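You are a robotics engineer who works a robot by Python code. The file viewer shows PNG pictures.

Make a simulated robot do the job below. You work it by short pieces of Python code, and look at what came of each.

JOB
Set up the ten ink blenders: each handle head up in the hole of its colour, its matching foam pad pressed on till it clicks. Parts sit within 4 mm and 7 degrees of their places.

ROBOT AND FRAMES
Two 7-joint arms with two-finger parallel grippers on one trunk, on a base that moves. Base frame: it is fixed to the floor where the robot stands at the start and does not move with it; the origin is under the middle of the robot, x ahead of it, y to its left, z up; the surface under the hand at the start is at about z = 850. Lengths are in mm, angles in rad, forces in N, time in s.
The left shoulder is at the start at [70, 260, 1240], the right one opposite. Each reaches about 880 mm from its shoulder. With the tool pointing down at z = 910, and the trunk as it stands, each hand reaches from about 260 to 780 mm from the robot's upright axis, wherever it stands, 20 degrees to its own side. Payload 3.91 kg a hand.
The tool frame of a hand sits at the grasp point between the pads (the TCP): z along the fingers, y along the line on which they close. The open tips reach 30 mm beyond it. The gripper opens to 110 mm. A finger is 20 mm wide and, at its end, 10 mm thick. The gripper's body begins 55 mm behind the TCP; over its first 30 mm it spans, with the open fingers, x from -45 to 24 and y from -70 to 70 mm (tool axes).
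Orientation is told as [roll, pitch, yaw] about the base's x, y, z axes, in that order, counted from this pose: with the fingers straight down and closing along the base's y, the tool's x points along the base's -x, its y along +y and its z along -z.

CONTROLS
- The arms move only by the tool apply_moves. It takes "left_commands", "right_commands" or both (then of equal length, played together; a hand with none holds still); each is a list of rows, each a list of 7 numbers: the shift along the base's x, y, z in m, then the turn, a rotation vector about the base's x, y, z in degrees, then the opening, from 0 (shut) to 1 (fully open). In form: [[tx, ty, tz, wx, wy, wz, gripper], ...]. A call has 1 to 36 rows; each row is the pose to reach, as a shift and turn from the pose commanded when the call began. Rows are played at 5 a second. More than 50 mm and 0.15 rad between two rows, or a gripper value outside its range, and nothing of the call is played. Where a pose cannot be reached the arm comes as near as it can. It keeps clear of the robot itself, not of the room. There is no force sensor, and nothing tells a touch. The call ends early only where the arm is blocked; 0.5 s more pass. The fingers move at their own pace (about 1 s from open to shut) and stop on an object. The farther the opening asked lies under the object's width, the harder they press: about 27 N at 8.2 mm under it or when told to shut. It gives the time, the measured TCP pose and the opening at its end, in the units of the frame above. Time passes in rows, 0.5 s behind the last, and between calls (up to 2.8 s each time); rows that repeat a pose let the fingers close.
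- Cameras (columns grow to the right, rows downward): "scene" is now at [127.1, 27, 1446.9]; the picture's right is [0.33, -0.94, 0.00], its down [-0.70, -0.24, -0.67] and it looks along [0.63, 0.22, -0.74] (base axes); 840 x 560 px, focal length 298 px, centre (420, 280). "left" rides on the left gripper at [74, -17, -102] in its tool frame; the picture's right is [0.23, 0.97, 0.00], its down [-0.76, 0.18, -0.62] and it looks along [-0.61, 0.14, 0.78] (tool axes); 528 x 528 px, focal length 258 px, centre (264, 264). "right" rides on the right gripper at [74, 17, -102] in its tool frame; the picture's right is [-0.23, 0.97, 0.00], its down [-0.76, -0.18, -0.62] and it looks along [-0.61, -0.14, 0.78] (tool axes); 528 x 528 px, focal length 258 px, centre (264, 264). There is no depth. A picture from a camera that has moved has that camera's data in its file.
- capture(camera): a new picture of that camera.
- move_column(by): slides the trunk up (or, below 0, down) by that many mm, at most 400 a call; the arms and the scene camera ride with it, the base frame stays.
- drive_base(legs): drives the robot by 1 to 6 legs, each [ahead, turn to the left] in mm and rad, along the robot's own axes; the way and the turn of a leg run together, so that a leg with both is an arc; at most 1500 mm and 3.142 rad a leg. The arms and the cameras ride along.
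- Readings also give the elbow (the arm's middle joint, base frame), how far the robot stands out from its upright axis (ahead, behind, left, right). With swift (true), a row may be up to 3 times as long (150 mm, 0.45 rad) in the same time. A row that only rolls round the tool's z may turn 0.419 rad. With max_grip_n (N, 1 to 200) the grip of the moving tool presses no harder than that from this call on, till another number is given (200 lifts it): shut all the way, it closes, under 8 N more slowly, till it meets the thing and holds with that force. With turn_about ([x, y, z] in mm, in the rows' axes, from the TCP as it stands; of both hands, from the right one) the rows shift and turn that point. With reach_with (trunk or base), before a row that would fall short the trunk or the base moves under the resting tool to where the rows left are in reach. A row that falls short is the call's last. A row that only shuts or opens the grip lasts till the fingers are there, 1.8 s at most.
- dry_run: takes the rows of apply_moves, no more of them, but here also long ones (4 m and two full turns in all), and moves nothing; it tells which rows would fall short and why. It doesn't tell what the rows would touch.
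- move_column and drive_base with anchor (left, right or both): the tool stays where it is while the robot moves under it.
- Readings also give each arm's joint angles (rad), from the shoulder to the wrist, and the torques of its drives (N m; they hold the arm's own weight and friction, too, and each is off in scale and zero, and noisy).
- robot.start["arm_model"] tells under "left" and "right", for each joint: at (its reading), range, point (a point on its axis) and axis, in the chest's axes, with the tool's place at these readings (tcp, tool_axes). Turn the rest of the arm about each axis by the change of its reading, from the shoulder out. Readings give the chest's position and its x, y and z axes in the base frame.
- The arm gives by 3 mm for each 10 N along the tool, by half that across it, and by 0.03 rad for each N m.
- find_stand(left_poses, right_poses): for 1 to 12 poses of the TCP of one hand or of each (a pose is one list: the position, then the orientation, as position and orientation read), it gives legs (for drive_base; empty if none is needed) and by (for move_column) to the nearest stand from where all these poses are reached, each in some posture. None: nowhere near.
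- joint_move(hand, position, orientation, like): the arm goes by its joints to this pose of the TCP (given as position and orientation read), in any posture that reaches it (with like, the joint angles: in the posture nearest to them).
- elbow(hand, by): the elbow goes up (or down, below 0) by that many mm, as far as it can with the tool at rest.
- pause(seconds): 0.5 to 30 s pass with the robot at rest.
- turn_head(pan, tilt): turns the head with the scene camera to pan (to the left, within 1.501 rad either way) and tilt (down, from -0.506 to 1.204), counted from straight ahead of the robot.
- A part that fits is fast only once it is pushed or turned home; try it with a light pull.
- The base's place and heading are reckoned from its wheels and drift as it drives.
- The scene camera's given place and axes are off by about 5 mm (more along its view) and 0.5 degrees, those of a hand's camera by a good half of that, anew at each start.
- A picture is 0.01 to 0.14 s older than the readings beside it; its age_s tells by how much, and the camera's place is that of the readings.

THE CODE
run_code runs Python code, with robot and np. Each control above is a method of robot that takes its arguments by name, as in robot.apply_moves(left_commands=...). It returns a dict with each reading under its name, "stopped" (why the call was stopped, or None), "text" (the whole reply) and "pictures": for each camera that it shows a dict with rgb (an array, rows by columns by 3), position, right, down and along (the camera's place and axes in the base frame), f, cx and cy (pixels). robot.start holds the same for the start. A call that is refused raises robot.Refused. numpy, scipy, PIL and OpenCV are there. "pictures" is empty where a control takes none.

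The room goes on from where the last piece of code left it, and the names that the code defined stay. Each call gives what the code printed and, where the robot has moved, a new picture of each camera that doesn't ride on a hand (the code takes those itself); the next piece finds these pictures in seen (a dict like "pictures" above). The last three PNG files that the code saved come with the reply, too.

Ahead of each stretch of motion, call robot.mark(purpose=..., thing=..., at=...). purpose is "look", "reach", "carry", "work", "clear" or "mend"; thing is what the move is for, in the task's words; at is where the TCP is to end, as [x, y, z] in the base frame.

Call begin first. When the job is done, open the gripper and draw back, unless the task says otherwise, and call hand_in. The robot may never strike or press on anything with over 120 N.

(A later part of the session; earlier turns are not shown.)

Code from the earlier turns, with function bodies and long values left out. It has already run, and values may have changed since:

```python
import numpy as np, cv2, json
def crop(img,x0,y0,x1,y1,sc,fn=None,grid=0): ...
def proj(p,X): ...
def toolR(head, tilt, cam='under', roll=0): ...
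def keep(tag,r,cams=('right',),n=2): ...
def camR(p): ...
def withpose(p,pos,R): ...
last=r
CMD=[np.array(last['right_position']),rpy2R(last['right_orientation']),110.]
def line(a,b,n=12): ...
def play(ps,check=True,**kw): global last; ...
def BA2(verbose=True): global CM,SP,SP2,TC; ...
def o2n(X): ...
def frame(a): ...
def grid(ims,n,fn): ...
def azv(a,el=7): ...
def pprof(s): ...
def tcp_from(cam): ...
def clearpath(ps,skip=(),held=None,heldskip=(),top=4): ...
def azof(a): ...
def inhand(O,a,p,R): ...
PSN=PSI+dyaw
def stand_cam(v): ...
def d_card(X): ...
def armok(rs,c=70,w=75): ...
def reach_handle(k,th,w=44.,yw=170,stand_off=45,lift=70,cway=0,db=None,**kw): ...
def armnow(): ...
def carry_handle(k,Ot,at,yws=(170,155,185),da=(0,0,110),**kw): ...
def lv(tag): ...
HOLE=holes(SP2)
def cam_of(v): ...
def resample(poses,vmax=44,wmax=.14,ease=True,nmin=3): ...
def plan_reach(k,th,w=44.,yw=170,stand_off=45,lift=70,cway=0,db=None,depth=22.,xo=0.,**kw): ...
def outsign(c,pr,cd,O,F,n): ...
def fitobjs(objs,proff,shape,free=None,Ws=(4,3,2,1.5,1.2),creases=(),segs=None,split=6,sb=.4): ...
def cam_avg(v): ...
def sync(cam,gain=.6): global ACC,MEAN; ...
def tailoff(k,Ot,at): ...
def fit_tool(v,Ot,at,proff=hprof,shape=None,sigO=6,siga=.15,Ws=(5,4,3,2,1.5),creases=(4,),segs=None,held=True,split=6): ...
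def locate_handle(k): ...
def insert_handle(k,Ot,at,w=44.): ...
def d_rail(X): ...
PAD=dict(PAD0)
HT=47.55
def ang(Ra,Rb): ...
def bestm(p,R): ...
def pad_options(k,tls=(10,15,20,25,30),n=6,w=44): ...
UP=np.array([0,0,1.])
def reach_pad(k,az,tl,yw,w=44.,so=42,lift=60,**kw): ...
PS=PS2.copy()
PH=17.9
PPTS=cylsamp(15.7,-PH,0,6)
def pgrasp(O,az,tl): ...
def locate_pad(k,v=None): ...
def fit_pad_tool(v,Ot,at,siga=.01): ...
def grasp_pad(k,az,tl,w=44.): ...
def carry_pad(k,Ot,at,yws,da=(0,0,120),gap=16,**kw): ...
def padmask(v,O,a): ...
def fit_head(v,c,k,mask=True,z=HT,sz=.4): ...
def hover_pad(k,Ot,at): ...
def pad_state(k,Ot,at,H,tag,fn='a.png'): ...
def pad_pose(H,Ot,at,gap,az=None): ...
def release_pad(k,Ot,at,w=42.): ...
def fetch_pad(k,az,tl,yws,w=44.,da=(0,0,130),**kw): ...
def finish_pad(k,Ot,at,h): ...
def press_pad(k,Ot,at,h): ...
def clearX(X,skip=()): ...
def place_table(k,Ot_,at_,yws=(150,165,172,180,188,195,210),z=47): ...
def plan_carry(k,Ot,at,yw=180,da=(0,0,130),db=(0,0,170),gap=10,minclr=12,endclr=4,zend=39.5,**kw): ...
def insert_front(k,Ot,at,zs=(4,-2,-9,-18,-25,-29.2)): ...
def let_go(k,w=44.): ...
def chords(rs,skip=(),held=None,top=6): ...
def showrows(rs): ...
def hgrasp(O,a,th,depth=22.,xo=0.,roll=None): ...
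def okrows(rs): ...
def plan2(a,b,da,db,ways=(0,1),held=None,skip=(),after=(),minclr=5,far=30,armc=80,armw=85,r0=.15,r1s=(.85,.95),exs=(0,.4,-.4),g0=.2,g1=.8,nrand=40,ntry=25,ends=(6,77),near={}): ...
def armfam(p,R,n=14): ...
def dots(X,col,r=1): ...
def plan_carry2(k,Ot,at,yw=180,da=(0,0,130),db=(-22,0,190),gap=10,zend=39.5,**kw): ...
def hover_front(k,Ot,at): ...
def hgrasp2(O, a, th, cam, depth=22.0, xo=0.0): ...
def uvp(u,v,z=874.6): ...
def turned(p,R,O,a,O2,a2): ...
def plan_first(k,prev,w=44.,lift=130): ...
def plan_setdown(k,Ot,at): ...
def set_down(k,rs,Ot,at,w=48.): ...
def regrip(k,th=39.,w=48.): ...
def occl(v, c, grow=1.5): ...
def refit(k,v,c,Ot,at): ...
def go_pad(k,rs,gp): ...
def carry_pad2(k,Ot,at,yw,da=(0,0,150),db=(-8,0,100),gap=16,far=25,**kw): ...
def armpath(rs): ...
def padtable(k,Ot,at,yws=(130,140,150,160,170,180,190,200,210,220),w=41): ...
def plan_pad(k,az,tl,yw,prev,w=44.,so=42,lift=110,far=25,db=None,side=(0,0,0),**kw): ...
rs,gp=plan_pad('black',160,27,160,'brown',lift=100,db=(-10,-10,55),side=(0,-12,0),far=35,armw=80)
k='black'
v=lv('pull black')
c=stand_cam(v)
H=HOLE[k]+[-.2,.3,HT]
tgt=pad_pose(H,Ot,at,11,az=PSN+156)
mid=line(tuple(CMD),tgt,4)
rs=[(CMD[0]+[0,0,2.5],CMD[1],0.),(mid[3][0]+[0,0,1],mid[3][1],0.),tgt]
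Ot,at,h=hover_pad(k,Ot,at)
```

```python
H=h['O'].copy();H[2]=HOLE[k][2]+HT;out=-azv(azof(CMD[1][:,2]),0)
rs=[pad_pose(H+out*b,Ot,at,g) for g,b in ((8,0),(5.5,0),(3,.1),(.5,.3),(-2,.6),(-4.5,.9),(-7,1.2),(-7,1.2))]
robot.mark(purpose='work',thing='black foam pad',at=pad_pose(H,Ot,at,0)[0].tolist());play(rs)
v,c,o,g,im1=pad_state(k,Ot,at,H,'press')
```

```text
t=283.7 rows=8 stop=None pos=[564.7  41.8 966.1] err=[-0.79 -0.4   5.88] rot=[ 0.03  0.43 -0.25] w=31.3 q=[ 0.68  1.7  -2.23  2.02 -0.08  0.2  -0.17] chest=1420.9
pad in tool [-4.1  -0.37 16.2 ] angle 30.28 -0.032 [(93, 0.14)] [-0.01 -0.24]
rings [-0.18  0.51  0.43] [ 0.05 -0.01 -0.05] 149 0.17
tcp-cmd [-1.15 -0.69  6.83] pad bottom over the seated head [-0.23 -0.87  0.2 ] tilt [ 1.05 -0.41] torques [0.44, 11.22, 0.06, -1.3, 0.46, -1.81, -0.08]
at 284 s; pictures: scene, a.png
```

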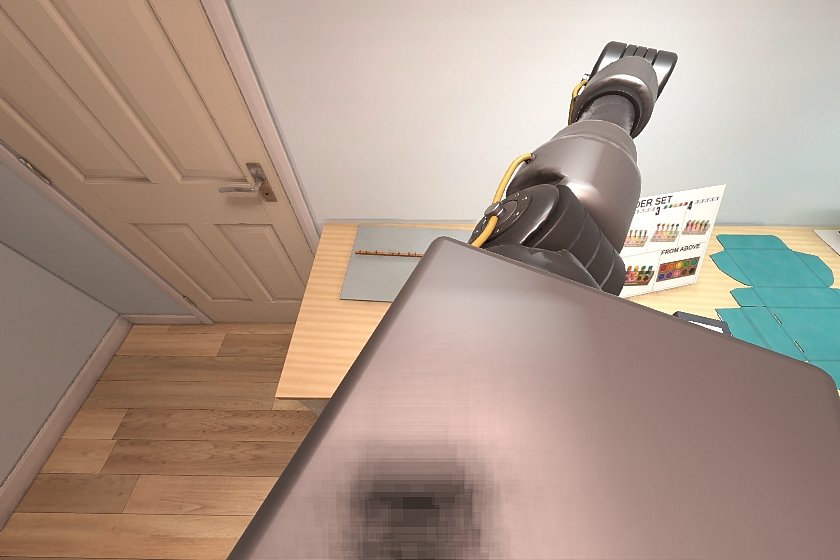

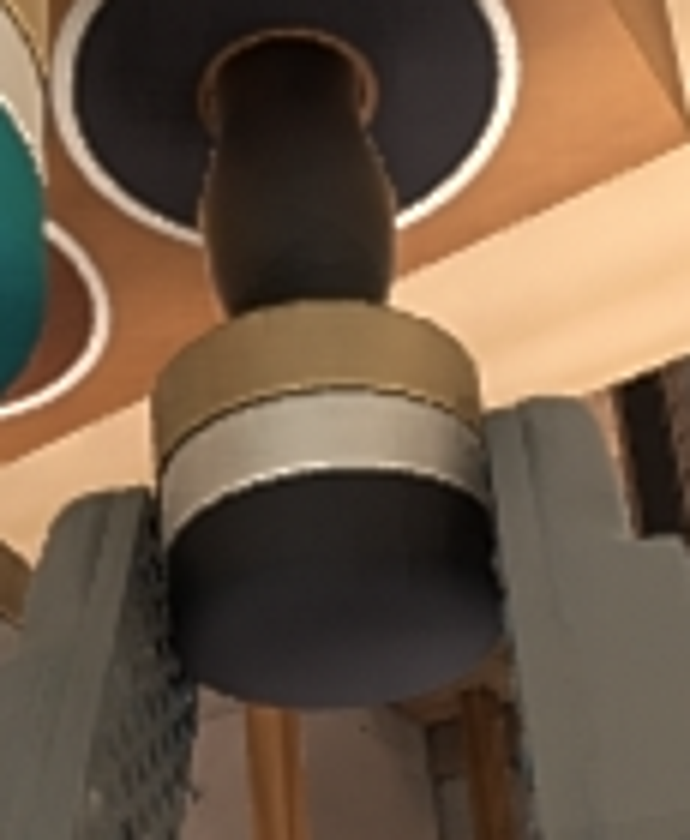

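```python
p0,R0_,_=pad_pose(H+out*.3,Ot,at,-.5);p1=p0+[0,0,4.7]
robot.mark(purpose='work',thing='black foam pad',at=(p1+[0,0,5.5]).tolist())
play([(p0,R0_,0.),(p0,R0_,38.),(p1,R0_,38.),(p1,R0_,0.)])
v=keep('regrip black',last)['right'];c=stand_cam(v);p,R=tcp_from(c);Og,ag=inhand(H+[0,0,PH],UP,p,R);print('expected',Og)
o=fit_pad_tool(v,Og,ag);Ot,at=o['O'].copy(),o['a'].copy();sync(c)
print('finger corner below pad top',((np.array([10,0,30])-Ot)@-at).round(1),'pad bottom',p+R@(Ot-at*PH)-H)
im1=np.array(crop(v['rgb'],205,135,320,275,6))
play([(CMD[0]+[0,0,z],CMD[1],0.) for z in (3.5,5.5)])
v,c,o,g,im2=pad_state(k,Ot,at,H,'pull',None)
h2=fit_head(v,c,k,padmask(v,o['O'],o['a']),z=HT+g[2]-1,sz=4);grid([im1,im2],2,'a.png')
q=tcp_from(c);print('lifted',g[2],'gap',(q[0]+q[1]@(o['O']-o['a']*PH)-h2['O'])[2])
```

```text
t=285.2 rows=4 stop=None pos=[564.7  43.1 970.8] err=[ 0.1   0.77 -0.62] rot=[ 0.13 -0.27 -0.45] w=30.9 q=[ 0.68  1.73 -2.21  2.05 -0.1   0.18 -0.17] chest=1421.4
rings [ 0.53 -1.42 -0.62] [-0.07  0.06 -0.18] 166 0.12
expected [-1.52 -0.54 21.16]
pad in tool [-1.44 -0.43 19.98] angle 30.23 -0.027 [(107, 0.18)] [ 0.03 -0.31]
sync: off cmd [-0.22 -0.21  1.15] dev from mean [0.04 0.15 0.87] [ 0.15 -0.29 -0.28]
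finger corner below pad top 14.4 pad bottom [ 0.54 -0.    0.97]
t=285.9 rows=2 stop=None pos=[564.3  42.5 977.1] err=[-0.07  0.44 -0.62] rot=[ 0.05 -0.1  -0.29] w=30.9 q=[ 0.67  1.74 -2.2   2.06 -0.11  0.18 -0.18] chest=1421.4
pad in tool [-1.48 -0.36 20.01] angle 29.9 -0.017 [(107, 0.16)] [-0.05 -0.27]
rings [-0.2   0.15  0.87] [-0.04 -0.   -0.03] 158 0.1
tcp-cmd [-0.74  0.03 -0.5 ] pad bottom over the seated head [-0.36  0.09  5.62] tilt [ 0.65 -1.27] torques [-0.34, 14.43, -0.25, 0.53, 0.0, 0.57, -0.01]
black head [-0.56  0.28 52.78] [-1.71  0.17] [(105, 0.19)] [-0.11 -0.19]
lifted 5.618910611271531 gap 0.3841560118671623
at 286 s; pictures: scene, a.png
```

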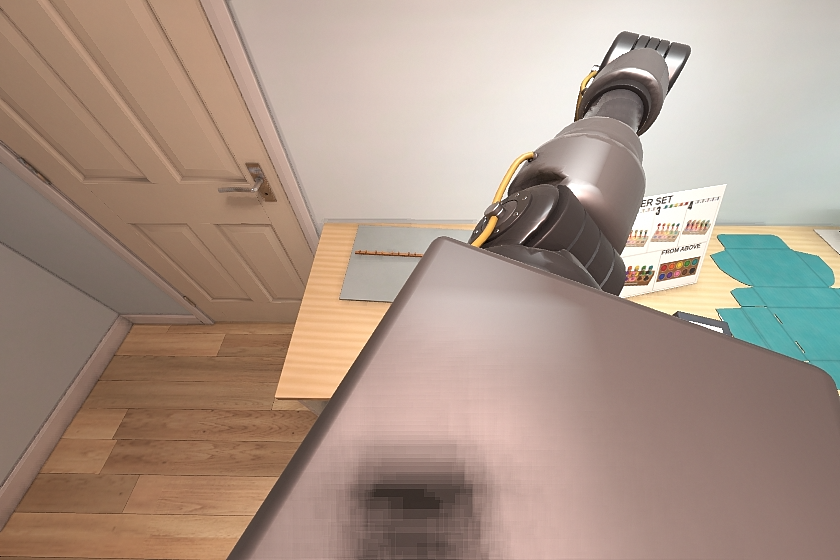

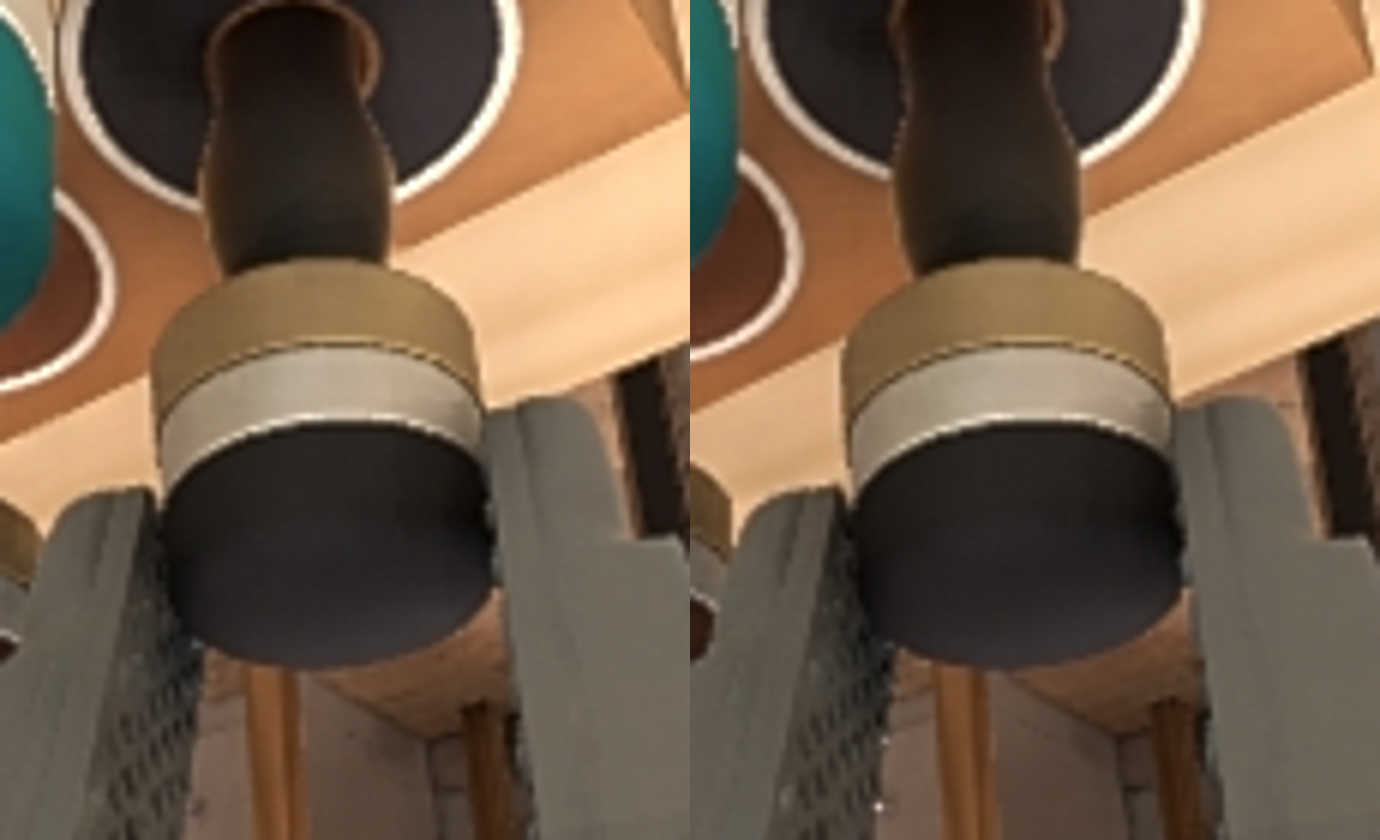

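```python
release_pad('black',Ot,at)
for kk in HOLE:
    print(kk,[ (t,lv(t+' '+kk)['r']['right_grip_width']) for t in ('heldp','press','pull')])
ep=np.array([585,150,1085.]);eR=toolR(PSN+178,22)
rs=plan2(tuple(CMD),(ep,eR,60.),-40*CMD[1][:,2]+[0,-5,50],np.array([0,-25,-15.]),ways=(0,),minclr=18,far=40,near={'f-Pblack':5,'f-Hblack':9,'f-Pbrown':9,'f-Hbrown':9},g0=.4,g1=1.,r0=.25,armc=100)
print(chords(rs,top=6));showrows(rs)
cam=withpose(lv('relp black'),ep+eR@TC['position'],eR@camR(TC));print({kk:proj(cam,PAD[kk][None])[0].round().tolist() for kk in HOLE})
```

```text
t=287.1 rows=3 stop=None pos=[563.2  42.3 971.3] err=[-0.44  0.18  0.61] rot=[0.08 0.2  0.1 ] w=41.6 q=[ 0.67  1.72 -2.21  2.05 -0.09  0.17 -0.16] chest=1421.4
rings [0.38 0.77 0.39] [ 0.03  0.09 -0.08] 161 0.16
black pad top rests at [ 0.31 -0.74  0.43] [ 0.38 -0.4 ] [(179, 0.18)]
sync: off cmd [ 0.11  0.06 -0.01] dev from mean [0.12 0.13 0.45] [0.05 0.3  0.2 ]
red [('heldp', 30.6), ('press', 30.6), ('pull', 30.6)]
orange [('heldp', 31.0), ('press', 31.0), ('pull', 31.0)]
yellow [('heldp', 30.9), ('press', 30.9), ('pull', 30.9)]
green [('heldp', 30.9), ('press', 30.9), ('pull', 30.9)]
teal [('heldp', 30.7), ('press', 30.7), ('pull', 30.7)]
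blue [('heldp', 30.7), ('press', 30.7), ('pull', 30.7)]
purple [('heldp', 30.8), ('press', 30.8), ('pull', 30.8)]
pink [('heldp', 30.9), ('press', 30.9), ('pull', 30.8)]
brown [('heldp', 31.0), ('press', 31.0), ('pull', 31.0)]
black [('heldp', 30.7), ('press', 31.3), ('pull', 30.9)]
plan2: dry runs 1 rows 6 way 0 ex 0 r1 0.95 mid None arm [ 230  269 1154] [('f-Pblack', 6.8, 0), ('f-Pbrown', 16.7, 0), ('f-Hblack', 20.8, 0), ('f-Pteal', 29.6, 0), ('f-Hbrown', 29.9, 0), ('f-Pgreen', 35.1, 0)]
[('f-Pblack', 5.1, 0), ('f-Pbrown', 9.6, 0), ('f-Hblack', 10.5, 0), ('f-Hbrown', 20.4, 0), ('f-Pteal', 26.4, 0), ('f-Pgreen', 30.4, 0)]
   [569.  42. 991.] 172 30 42
   [ 577.   57. 1030.] 172 30 42
   [ 582.   88. 1057.] 179 27 46
   [ 584.  121. 1072.] -173 24 52
   [ 585.  142. 1081.] -167 22 57
   [ 585.  150. 1085.] -166 22 60
{'red': [89.0, 156.0], 'orange': [150.0, 137.0], 'yellow': [218.0, 115.0], 'green': [293.0, 91.0], 'teal': [377.0, 65.0], 'blue': [138.0, 205.0], 'purple': [189.0, 191.0], 'pink': [244.0, 176.0], 'brown': [303.0, 160.0], 'black': [368.0, 143.0]}
at 287 s; pictures: scene, b.png
```

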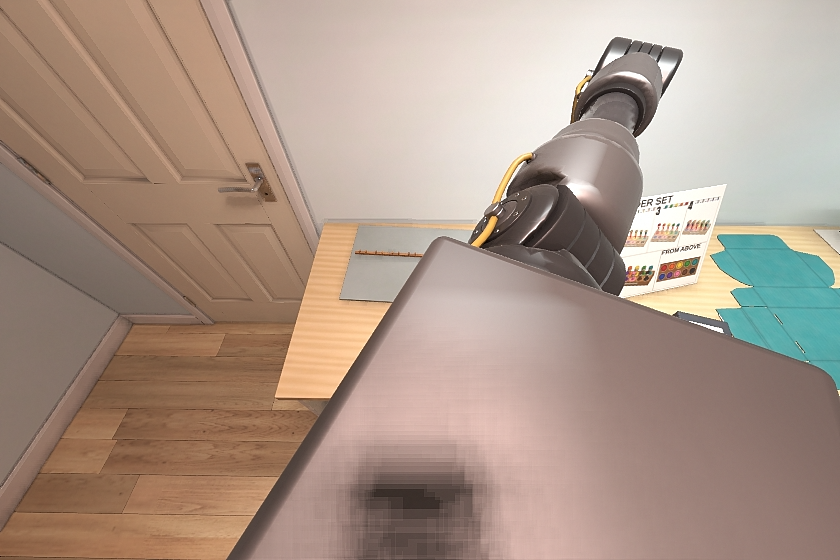

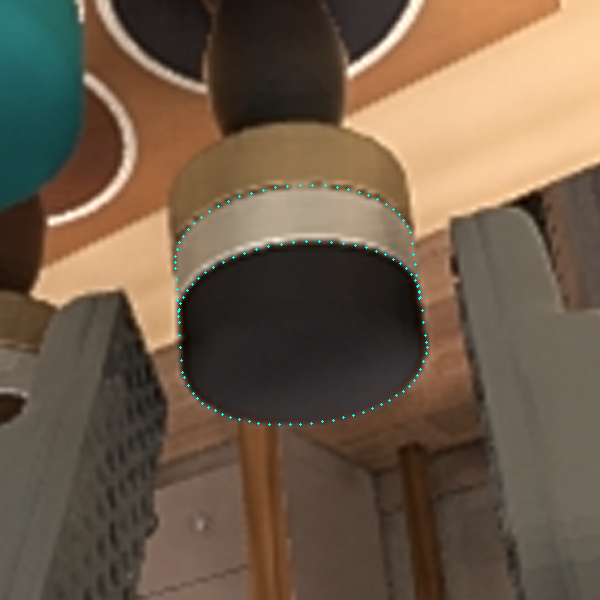

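```python
ep=np.array([625,160,1090.]);eR=toolR(PSN+172,32)
rs=plan2(tuple(CMD),(ep,eR,90.),-40*CMD[1][:,2]+[0,-5,50],np.array([-10,-25,-15.]),ways=(0,),minclr=18,far=40,near={'f-Pblack':5,'f-Hblack':9,'f-Pbrown':9,'f-Hbrown':9},g0=.45,g1=1.,r0=.25,armc=100)
cl=chords(rs,top=6);print(cl);showrows(rs);assert cl[0][1]>4.5
robot.mark(purpose='clear',thing='ink blenders',at=ep.tolist());play(rs)
v=keep('final',last,n=4)['right'];c=stand_cam(v);v['obs_']=v.pop('obs')
for kk in HOLE:
    o=dict(O=HOLE[kk]+[0,0,HT+PH],a=UP.copy(),views=[(v,c)],sigO=np.array([3,3,2.]),siga=.05);fitobjs([o],pprof,PS,Ws=(4,3,2,1.5),creases=(4,),split=4,sb=.2)
    print(kk,'pad top off by',(o['O']-HOLE[kk]-[0,0,HT+PH]).round(1),'tilt',np.degrees(np.arccos(o['a'][2])).round(1),o['res'])
crop(v['rgb'],40,0,460,280,3.4,'a.png')
```

```text
plan2: dry runs 1 rows 7 way 0 ex 0 r1 0.85 mid None arm [ 229  264 1151] [('f-Pblack', 6.8, 0), ('f-Pbrown', 16.8, 0), ('f-Hblack', 20.9, 0), ('f-Pteal', 29.3, 0), ('f-Hbrown', 30.1, 0), ('f-Pgreen', 34.8, 0)]
[('f-Pblack', 5.0, 0), ('f-Pbrown', 9.5, 0), ('f-Hblack', 9.6, 0), ('f-Hbrown', 19.6, 0), ('f-Pteal', 25.9, 0), ('f-Pgreen', 30.1, 0)]
   [568.  42. 988.] 172 30 42
   [ 579.   52. 1021.] 172 30 42
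   [ 592.   75. 1046.] 175 31 42
   [ 604.  103. 1065.] -179 31 54
   [ 616.  135. 1079.] -174 32 71
   [ 623.  154. 1087.] -172 32 84
   [ 625.  160. 1090.] -172 32 90
t=288.9 rows=7 stop=None pos=[ 624.3  158.7 1089.2] err=[-0.7 -1.3 -0.8] rot=[-0.01 -0.32 -0.26] w=89.8 q=[ 0.67  1.84 -1.38  2.09 -0.91  0.43 -0.09] chest=1421.4
rings [-0.01 -1.1   0.97] [-0.09  0.02 -0.1 ] 293 0.1
red pad top off by [-0.2 -0.6  0. ] tilt 0.6 [(106, 0.14)]
orange pad top off by [ 2.1 -0.8  1.4] tilt 1.1 [(120, 0.16)]
yellow pad top off by [ 0.2 -0.6  0.4] tilt 1.1 [(129, 0.18)]
green pad top off by [1.4 0.  0.8] tilt 1.0 [(132, 0.12)]
teal pad top off by [1.2 0.4 0.5] tilt 0.3 [(131, 0.17)]
blue pad top off by [-0.1  1.  -0.5] tilt 0.8 [(87, 0.1)]
purple pad top off by [ 0.5 -0.  -0.2] tilt 0.5 [(100, 0.12)]
pink pad top off by [ 1.4 -0.4  0.4] tilt 0.9 [(107, 0.12)]
brown pad top off by [0.7 0.8 0.4] tilt 0.4 [(111, 0.12)]
black pad top off by [-0.5 -0.4  0. ] tilt 0.4 [(109, 0.08)]
at 289 s; pictures: scene, a.png
```

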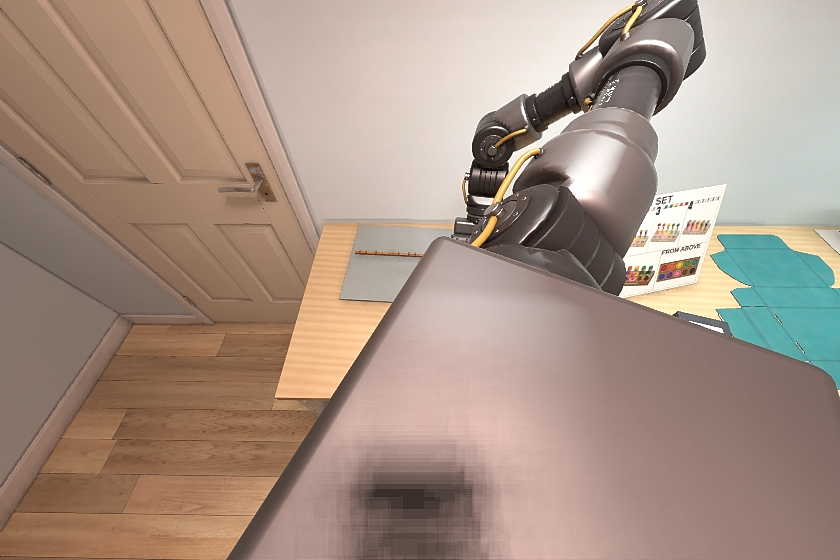

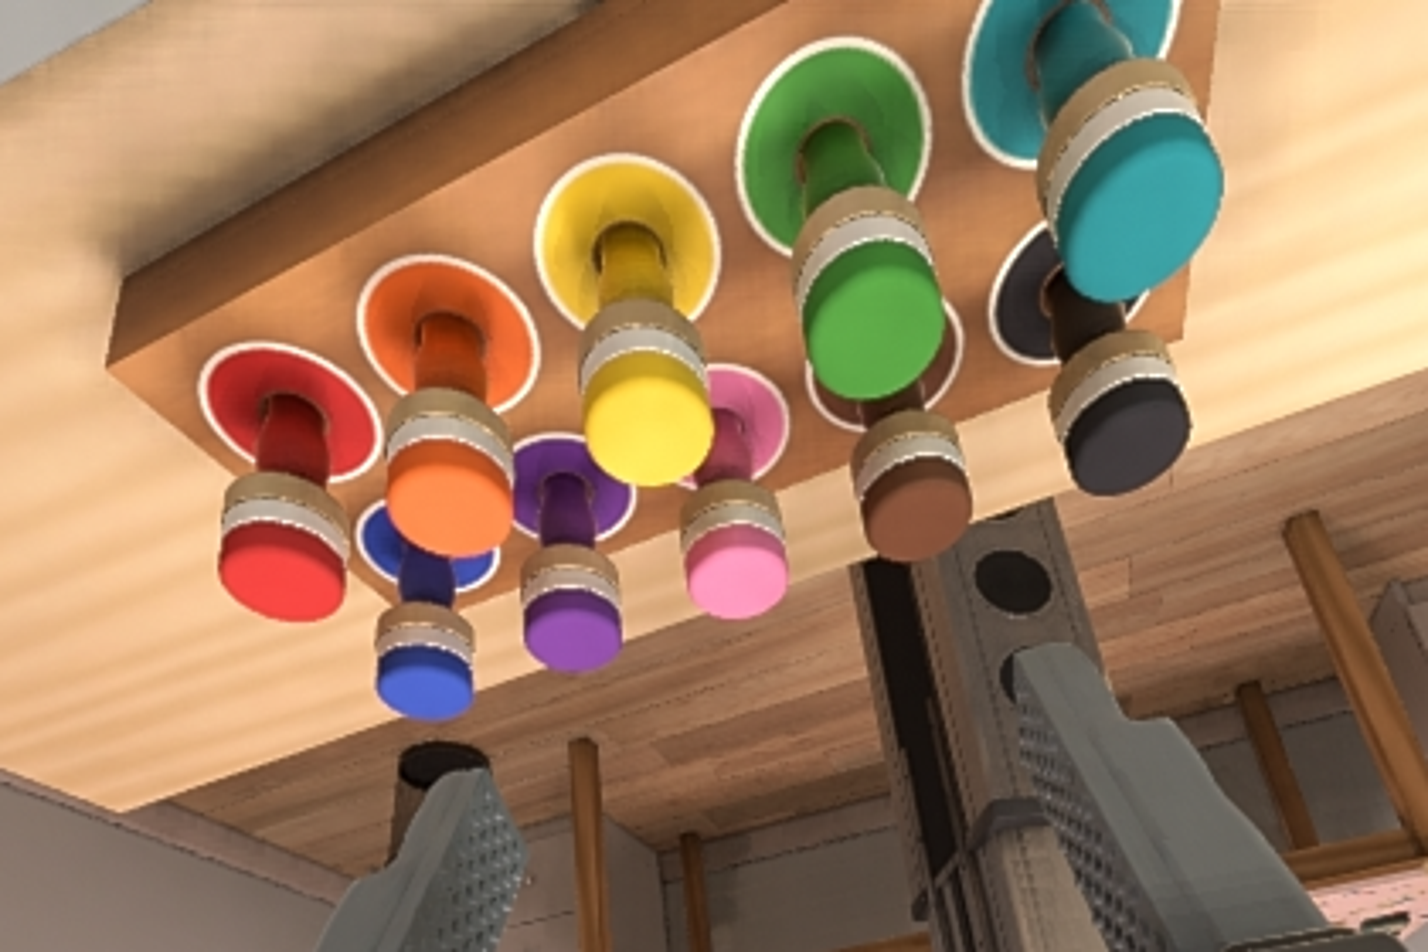

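Request:
hand_in()

```text
Handed in.
```

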